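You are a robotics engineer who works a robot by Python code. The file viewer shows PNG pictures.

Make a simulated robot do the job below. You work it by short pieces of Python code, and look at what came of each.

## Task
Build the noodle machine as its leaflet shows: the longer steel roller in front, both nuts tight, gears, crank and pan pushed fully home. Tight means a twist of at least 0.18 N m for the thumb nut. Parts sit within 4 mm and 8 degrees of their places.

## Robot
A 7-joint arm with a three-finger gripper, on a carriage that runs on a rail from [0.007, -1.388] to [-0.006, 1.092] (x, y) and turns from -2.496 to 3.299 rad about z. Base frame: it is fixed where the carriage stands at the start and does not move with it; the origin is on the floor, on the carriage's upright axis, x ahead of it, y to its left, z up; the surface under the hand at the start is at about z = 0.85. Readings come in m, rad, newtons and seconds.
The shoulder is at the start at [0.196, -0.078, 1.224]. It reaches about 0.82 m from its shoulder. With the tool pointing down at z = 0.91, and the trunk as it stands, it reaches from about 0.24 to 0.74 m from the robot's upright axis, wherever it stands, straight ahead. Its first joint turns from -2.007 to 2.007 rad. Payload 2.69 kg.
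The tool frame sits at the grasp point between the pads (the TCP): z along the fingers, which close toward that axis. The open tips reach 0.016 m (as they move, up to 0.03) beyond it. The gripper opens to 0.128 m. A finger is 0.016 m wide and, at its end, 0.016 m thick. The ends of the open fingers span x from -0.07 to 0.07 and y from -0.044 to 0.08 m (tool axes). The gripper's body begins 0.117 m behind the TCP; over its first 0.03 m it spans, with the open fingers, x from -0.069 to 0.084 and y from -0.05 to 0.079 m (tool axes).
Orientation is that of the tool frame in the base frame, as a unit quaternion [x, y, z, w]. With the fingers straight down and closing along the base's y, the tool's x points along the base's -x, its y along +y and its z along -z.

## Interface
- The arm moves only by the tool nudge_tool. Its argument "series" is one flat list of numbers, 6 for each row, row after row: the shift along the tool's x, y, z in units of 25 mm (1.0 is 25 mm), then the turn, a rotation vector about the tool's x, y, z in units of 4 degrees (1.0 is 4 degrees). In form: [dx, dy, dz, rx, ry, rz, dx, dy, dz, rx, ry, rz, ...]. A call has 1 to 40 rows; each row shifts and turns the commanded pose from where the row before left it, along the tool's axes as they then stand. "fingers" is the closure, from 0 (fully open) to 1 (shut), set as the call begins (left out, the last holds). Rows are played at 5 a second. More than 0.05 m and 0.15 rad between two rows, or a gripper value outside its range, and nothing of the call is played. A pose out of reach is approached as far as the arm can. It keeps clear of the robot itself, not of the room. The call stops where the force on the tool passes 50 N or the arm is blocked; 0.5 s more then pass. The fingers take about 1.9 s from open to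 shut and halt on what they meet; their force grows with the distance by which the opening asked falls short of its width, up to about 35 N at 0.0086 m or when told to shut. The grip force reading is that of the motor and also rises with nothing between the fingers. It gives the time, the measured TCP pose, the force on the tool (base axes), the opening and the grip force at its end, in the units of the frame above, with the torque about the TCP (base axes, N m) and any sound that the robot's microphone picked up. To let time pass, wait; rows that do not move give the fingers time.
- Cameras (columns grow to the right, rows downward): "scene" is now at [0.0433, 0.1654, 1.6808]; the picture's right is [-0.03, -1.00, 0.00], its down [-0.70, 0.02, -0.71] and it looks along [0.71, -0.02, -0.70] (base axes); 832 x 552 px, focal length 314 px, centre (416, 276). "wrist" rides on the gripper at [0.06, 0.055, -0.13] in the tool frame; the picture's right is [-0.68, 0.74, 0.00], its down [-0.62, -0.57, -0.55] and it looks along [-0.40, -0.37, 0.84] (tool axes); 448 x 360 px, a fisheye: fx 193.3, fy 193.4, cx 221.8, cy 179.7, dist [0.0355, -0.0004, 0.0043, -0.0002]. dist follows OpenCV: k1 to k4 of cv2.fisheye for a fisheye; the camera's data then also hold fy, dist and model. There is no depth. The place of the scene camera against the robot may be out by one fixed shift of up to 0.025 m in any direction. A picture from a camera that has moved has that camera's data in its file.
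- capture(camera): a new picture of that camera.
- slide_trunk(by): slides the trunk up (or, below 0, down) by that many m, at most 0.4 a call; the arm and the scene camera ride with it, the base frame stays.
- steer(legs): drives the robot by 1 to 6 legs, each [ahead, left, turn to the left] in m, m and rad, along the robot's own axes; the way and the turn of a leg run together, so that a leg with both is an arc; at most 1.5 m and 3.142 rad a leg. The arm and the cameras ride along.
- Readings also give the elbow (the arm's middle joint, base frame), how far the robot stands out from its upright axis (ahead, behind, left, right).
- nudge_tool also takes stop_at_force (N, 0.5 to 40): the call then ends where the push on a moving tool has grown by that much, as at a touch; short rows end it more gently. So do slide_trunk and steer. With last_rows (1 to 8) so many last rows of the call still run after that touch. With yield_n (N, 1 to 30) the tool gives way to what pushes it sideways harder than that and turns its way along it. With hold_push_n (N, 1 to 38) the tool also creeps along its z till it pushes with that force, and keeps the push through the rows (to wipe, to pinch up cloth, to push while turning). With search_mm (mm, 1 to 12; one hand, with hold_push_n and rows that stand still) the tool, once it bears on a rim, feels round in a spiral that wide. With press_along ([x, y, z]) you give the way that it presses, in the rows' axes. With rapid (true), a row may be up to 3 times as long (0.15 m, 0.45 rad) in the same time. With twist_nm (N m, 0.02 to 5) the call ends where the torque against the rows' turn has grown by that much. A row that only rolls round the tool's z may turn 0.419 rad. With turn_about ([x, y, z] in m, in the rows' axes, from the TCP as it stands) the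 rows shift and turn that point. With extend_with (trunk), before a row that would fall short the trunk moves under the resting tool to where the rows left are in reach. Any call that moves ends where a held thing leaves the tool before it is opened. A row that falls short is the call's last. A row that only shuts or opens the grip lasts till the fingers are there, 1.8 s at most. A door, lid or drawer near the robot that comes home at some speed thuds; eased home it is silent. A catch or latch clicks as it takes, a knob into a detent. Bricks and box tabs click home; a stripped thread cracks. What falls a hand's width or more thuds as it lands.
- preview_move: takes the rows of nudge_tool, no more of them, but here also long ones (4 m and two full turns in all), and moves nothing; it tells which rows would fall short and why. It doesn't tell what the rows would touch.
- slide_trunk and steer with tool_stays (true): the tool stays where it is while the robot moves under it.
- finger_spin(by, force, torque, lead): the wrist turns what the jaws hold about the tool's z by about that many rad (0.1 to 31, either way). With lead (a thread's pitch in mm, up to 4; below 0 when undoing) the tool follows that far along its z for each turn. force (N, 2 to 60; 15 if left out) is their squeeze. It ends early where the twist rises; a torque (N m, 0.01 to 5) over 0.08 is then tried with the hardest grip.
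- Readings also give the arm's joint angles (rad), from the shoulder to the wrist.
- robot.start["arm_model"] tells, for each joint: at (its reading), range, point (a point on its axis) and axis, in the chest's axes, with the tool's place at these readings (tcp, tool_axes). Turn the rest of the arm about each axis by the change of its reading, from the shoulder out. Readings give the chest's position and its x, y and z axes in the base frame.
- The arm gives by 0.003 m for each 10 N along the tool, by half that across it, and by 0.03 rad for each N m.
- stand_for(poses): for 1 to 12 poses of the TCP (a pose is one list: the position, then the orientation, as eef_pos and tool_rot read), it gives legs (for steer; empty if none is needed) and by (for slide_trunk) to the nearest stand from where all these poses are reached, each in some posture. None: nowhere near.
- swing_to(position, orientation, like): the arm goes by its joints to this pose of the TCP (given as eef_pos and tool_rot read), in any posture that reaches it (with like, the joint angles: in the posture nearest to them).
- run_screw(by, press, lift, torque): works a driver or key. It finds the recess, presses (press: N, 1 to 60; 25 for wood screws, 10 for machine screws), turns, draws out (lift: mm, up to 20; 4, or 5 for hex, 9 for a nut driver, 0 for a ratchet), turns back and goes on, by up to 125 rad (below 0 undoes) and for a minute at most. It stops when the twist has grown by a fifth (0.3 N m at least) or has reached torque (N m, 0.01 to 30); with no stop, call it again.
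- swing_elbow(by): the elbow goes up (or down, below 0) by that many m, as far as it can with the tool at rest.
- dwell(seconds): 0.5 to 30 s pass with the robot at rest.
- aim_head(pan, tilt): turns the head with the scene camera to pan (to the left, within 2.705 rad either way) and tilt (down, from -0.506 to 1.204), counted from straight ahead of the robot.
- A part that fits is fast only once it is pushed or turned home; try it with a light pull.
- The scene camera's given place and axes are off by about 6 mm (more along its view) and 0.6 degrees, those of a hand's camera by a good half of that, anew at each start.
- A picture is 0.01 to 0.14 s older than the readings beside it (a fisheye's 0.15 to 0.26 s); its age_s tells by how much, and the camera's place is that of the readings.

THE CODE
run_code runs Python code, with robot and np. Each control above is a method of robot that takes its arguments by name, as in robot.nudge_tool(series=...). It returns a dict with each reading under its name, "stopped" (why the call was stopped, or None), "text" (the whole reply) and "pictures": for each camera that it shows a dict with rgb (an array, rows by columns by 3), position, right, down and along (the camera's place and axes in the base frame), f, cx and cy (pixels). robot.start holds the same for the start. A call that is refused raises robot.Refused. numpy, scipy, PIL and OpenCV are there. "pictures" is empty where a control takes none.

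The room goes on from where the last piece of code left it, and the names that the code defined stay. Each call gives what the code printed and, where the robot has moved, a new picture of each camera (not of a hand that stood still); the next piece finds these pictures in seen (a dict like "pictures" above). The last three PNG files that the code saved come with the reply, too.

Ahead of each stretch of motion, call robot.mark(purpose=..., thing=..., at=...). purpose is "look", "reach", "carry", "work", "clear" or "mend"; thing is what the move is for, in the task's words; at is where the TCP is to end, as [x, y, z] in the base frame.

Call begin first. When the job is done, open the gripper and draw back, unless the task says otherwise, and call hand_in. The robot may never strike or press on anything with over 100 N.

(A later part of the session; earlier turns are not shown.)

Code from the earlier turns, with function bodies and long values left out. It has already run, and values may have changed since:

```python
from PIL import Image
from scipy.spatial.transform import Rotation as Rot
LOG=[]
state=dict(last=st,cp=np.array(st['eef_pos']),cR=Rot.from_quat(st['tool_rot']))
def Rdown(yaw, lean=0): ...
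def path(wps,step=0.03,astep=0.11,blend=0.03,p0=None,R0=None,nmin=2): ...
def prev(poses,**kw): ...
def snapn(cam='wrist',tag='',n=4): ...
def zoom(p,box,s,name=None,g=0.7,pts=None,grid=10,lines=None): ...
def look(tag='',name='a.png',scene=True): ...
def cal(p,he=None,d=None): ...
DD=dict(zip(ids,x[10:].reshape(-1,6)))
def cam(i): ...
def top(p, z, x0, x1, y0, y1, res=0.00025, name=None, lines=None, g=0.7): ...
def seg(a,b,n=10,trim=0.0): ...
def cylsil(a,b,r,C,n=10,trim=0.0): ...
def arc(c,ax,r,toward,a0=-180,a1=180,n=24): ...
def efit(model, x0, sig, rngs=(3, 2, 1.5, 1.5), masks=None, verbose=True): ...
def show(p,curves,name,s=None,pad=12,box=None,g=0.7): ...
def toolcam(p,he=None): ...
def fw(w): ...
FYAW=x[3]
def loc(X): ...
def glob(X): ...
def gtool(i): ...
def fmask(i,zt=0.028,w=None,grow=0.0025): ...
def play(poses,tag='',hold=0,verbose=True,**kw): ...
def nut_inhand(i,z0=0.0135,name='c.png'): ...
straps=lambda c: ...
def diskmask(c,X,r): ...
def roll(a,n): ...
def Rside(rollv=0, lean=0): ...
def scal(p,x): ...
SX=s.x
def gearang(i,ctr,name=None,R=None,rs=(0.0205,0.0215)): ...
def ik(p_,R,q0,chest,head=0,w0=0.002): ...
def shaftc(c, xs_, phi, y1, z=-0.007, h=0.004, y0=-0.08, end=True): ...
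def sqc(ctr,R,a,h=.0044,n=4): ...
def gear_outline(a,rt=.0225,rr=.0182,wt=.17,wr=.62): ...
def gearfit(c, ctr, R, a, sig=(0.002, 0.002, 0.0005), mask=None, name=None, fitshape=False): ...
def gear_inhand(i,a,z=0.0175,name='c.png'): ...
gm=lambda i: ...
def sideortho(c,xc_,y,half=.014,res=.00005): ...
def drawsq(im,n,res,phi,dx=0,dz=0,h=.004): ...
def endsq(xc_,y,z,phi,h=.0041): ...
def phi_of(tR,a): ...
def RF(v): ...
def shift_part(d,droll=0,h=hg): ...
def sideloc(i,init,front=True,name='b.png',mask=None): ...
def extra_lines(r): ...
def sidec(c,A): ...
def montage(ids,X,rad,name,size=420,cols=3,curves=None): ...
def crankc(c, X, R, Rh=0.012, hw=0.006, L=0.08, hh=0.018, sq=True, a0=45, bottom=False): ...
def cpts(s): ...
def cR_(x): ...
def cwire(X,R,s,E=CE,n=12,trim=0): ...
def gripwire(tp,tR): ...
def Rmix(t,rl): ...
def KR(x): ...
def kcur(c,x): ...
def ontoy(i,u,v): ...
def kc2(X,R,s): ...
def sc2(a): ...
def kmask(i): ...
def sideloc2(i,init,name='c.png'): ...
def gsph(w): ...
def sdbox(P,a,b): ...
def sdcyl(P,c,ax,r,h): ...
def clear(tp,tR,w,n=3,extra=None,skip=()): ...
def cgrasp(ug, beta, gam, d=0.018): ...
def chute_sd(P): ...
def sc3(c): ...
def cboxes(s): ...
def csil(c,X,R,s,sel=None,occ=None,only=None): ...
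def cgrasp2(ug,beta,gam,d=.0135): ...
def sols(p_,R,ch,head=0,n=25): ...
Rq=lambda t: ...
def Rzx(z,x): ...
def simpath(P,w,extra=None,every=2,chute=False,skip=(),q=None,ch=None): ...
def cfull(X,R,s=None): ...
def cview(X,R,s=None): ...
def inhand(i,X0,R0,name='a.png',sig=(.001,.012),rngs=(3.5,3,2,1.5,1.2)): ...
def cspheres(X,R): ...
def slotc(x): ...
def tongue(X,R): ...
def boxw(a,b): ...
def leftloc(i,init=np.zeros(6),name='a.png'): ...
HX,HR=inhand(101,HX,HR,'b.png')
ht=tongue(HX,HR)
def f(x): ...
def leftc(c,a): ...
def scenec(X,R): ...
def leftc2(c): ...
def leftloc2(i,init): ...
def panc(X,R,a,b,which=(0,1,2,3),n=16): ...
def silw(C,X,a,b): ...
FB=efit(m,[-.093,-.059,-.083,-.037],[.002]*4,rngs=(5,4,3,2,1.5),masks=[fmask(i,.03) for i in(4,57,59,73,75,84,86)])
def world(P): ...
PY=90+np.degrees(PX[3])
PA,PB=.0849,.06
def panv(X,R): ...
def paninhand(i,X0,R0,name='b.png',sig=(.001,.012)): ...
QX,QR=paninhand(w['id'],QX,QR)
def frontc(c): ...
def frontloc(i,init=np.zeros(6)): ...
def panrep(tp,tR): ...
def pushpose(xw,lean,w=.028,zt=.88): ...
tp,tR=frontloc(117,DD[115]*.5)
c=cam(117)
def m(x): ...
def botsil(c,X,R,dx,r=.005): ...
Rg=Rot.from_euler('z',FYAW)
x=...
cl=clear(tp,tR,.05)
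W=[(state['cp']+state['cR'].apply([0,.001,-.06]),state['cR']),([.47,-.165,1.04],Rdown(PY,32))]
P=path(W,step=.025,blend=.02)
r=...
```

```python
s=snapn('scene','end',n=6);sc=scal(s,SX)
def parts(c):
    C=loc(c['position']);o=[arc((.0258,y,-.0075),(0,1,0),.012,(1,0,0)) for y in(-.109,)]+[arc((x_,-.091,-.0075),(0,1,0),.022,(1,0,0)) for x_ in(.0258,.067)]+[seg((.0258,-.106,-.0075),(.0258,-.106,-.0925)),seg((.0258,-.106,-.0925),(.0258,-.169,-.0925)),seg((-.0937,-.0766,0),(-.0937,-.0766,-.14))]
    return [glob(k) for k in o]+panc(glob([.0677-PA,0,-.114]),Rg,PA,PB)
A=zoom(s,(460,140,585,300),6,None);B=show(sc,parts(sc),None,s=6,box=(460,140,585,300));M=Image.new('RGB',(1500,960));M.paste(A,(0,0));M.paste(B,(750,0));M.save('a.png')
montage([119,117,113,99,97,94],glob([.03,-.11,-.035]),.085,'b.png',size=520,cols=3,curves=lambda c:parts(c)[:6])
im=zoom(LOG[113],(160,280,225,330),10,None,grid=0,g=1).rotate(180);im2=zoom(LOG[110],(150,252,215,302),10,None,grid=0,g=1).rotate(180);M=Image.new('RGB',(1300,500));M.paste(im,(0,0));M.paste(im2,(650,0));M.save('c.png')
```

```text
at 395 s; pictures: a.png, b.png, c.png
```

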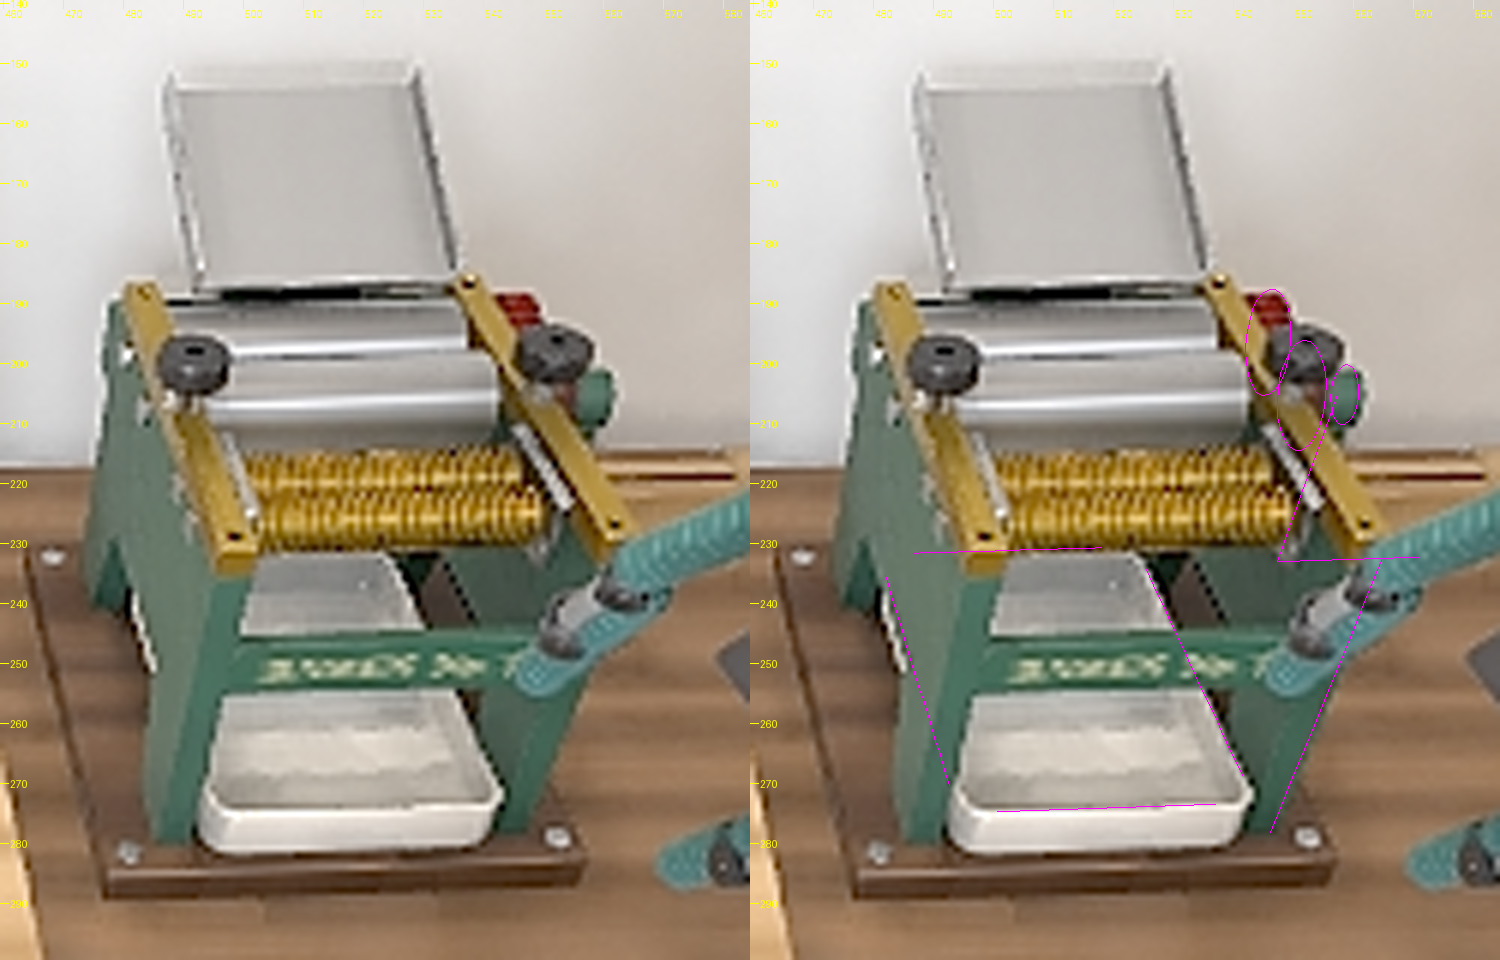

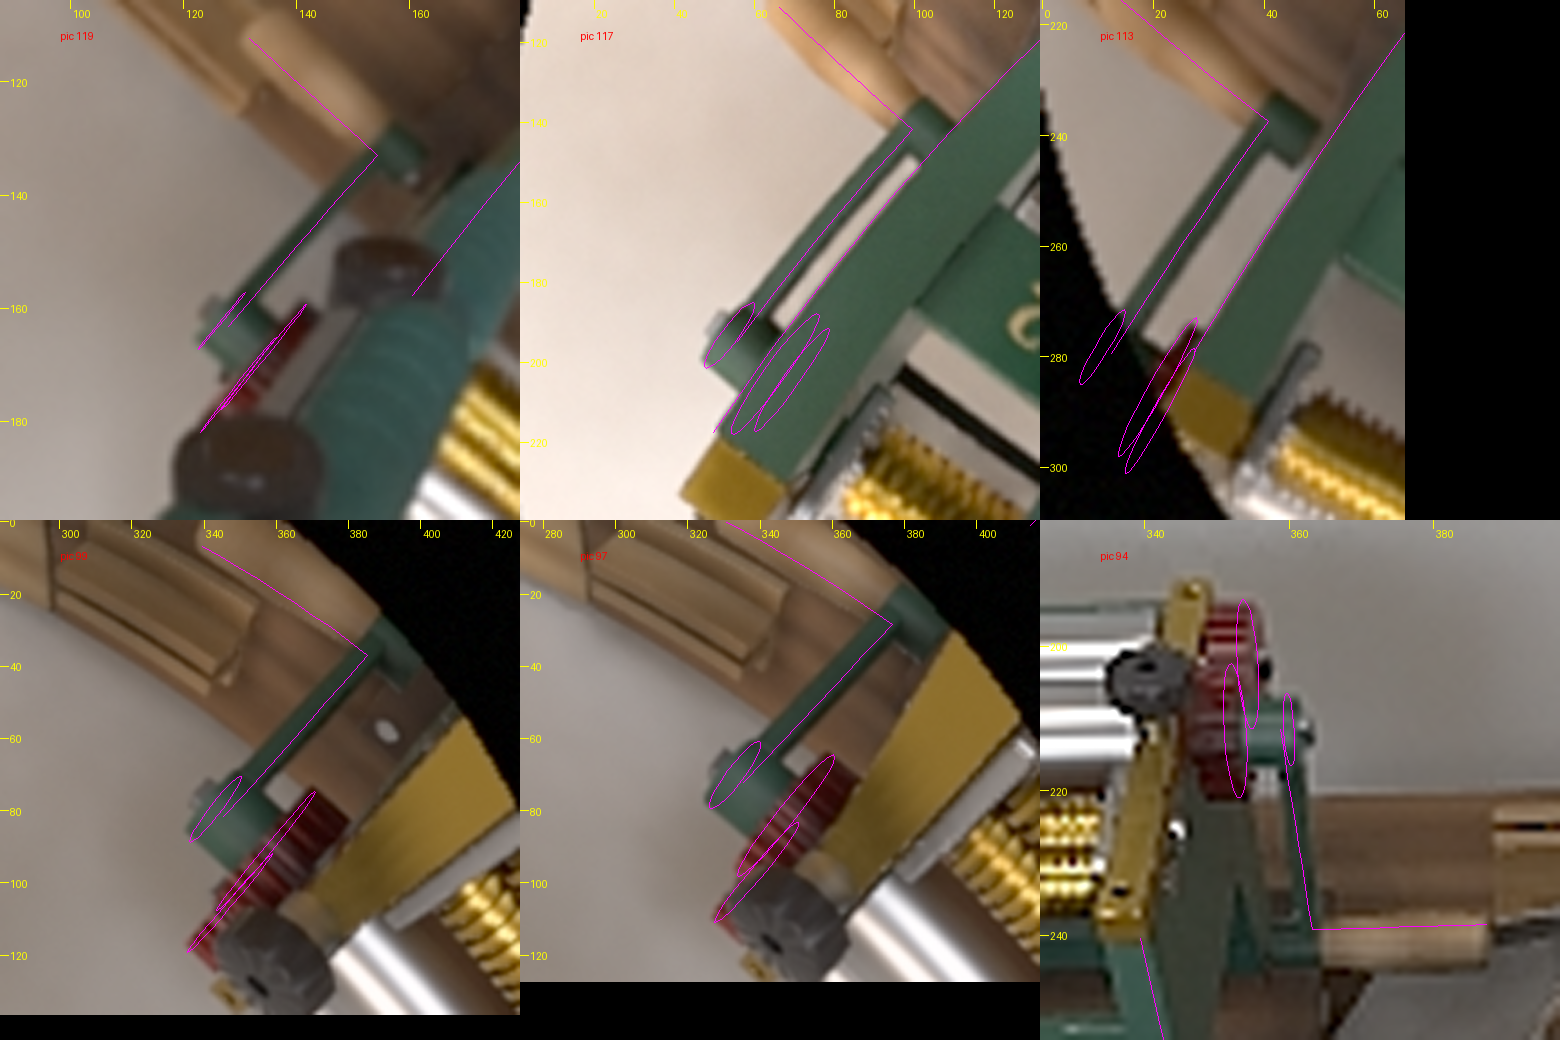

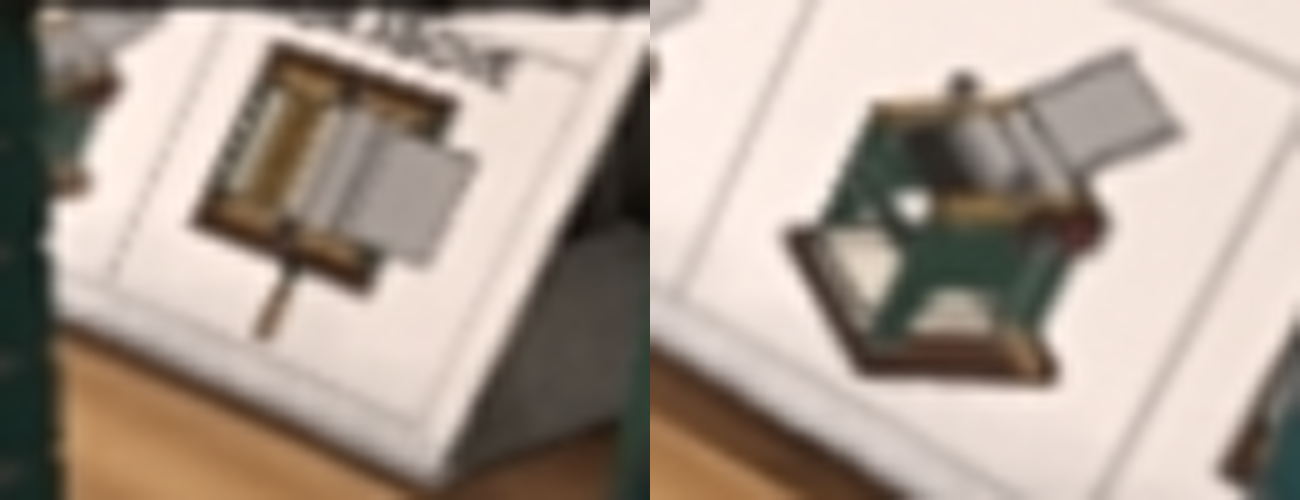

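```python
def fr119(c): 
    return frontc(c)[:3]+[glob(o) for o in [seg((-.0937,.0766,-.135),(-.0937,.0766,-.03),20),seg((FB[0],-.06,FB[1]),(FB[0],.05,FB[1]),20),seg((-.108,-.09,-.157),(-.108,.05,-.157),16)]]
def m(x): c=cal(119,None,x);return [(c,fr119(c))]
DD[119]=efit(m,DD[117],[.0012]*3+[.003]*3,masks=[fmask(119,.03)])
def fr99(c): return [glob(o) for o in [seg((-.06,-.0772,.0),(-.02,-.0772,.0),10),seg((-.07,-.0622,.012),(-.02,-.0622,.012),10),seg((.0935,-.076,.012),(.0935,-.064,.012),5),seg((.0935,.064,.012),(.0935,.076,.012),5),seg((.03,.0768,.012),(.09,.0768,.012),10)]]
for i in(97,99):
    def m(x): c=cal(i,None,x);return [(c,fr99(c))]
    DD[i]=efit(m,np.zeros(6),[.0012]*3+[.003]*3)
def kk(c,x):
    R=Rot.from_euler('y',x[0])*Rot.from_euler('x',x[1]);H=np.array([.0258,-.1+x[2],-.0075]);T=lambda p:glob(H+R.apply(p))
    return cylsil(T([0,-.035,-.085]),T([0,-.06,-.085]),.0108,c['position'],10)+cylsil(T([0,.007,-.085]),T([0,-.002,-.085]),.008,c['position'],5)+cylsil(T([0,.005,0]),T([0,-.007,0]),.012,c['position'],5)[:0]
for ids in([97],[99],[119],[117],[97,99,119,117,115]):
    x=efit(lambda x:[(cam(i),kk(cam(i),x)) for i in ids],[.08,0,0],[.05,.01,.0005],rngs=(3,2,1.5),verbose=False);print(ids,np.degrees(x[:2]))
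montage([119,117,99,97],glob([.02,-.125,-.07]),.07,'a.png',size=500,cols=2,curves=lambda c:kk(c,x))
tp,tR=gtool(106);Xc_=tp+tR.apply(HX);Rc_=tR*HR;tipc=tp+tR.apply(ht)
def m(x):
    Rr=Rot.from_euler('y',x[0]);X=tipc+Rr.apply(Xc_-tipc)+[x[1],0,x[2]];return [(cal(dict(LOG[108],**{k:cam(106)[k] for k in('position','right','down','along')}),np.zeros(6)),[k for j,k in enumerate(cview(X,Rr*Rc_)) if j in(3,4,8)])]
x=efit(m,[.05,0,0],[.03,.0007,.0007]);print(np.degrees(x[0]));show(*m(x)[0],'b.png')
```

```text
fit [0.00048, 0.00083, 0.00077, 0.00617, -0.00119, -0.00043] sd [0.00074, 0.00068, 0.00058, 0.00216, 0.00213, 0.0021] med px 0.12 n 75
fit [-0.00168, -0.00102, 0.00147, 0.00669, -0.00065, 0.00091] sd [0.00089, 0.0003, 0.00063, 0.00196, 0.0024, 0.0023] med px 0.16 n 31
fit [-0.00094, -0.00086, 0.00159, -0.00052, -0.00086, 0.00183] sd [0.00086, 0.00029, 0.00058, 0.00171, 0.00233, 0.00217] med px 0.10 n 35
[97] [4.5714 0.7648]
[99] [5.8144 0.8905]
[119] [3.2604 0.118 ]
[117] [7.377  1.1714]
[97, 99, 119, 117, 115] [4.6924 1.795 ]
fit [0.04065, 0.00023, 0.00083] sd [0.00289, 0.00025, 8e-05] med px 0.17 n 42
2.3291192448544993
at 395 s; pictures: a.png, b.png
```

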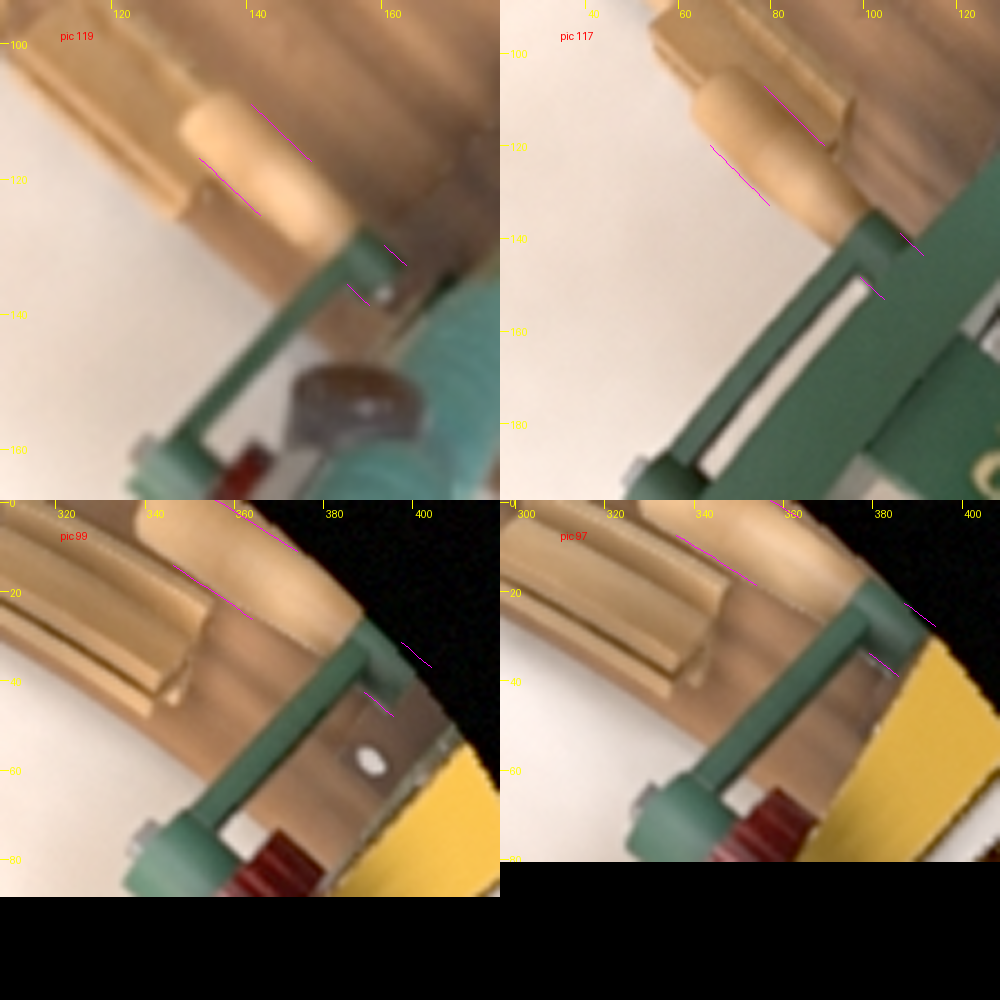

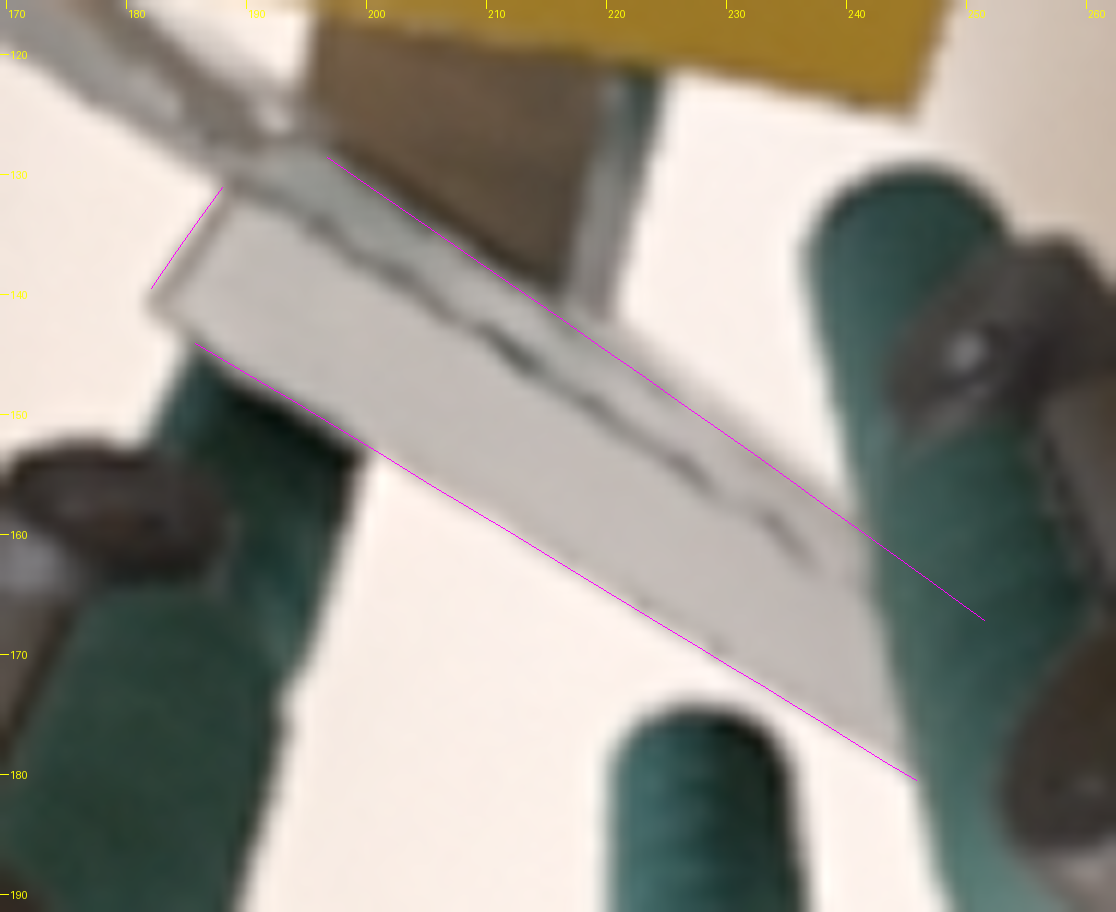

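Request:
hand_in()

```text
Handed in.
```

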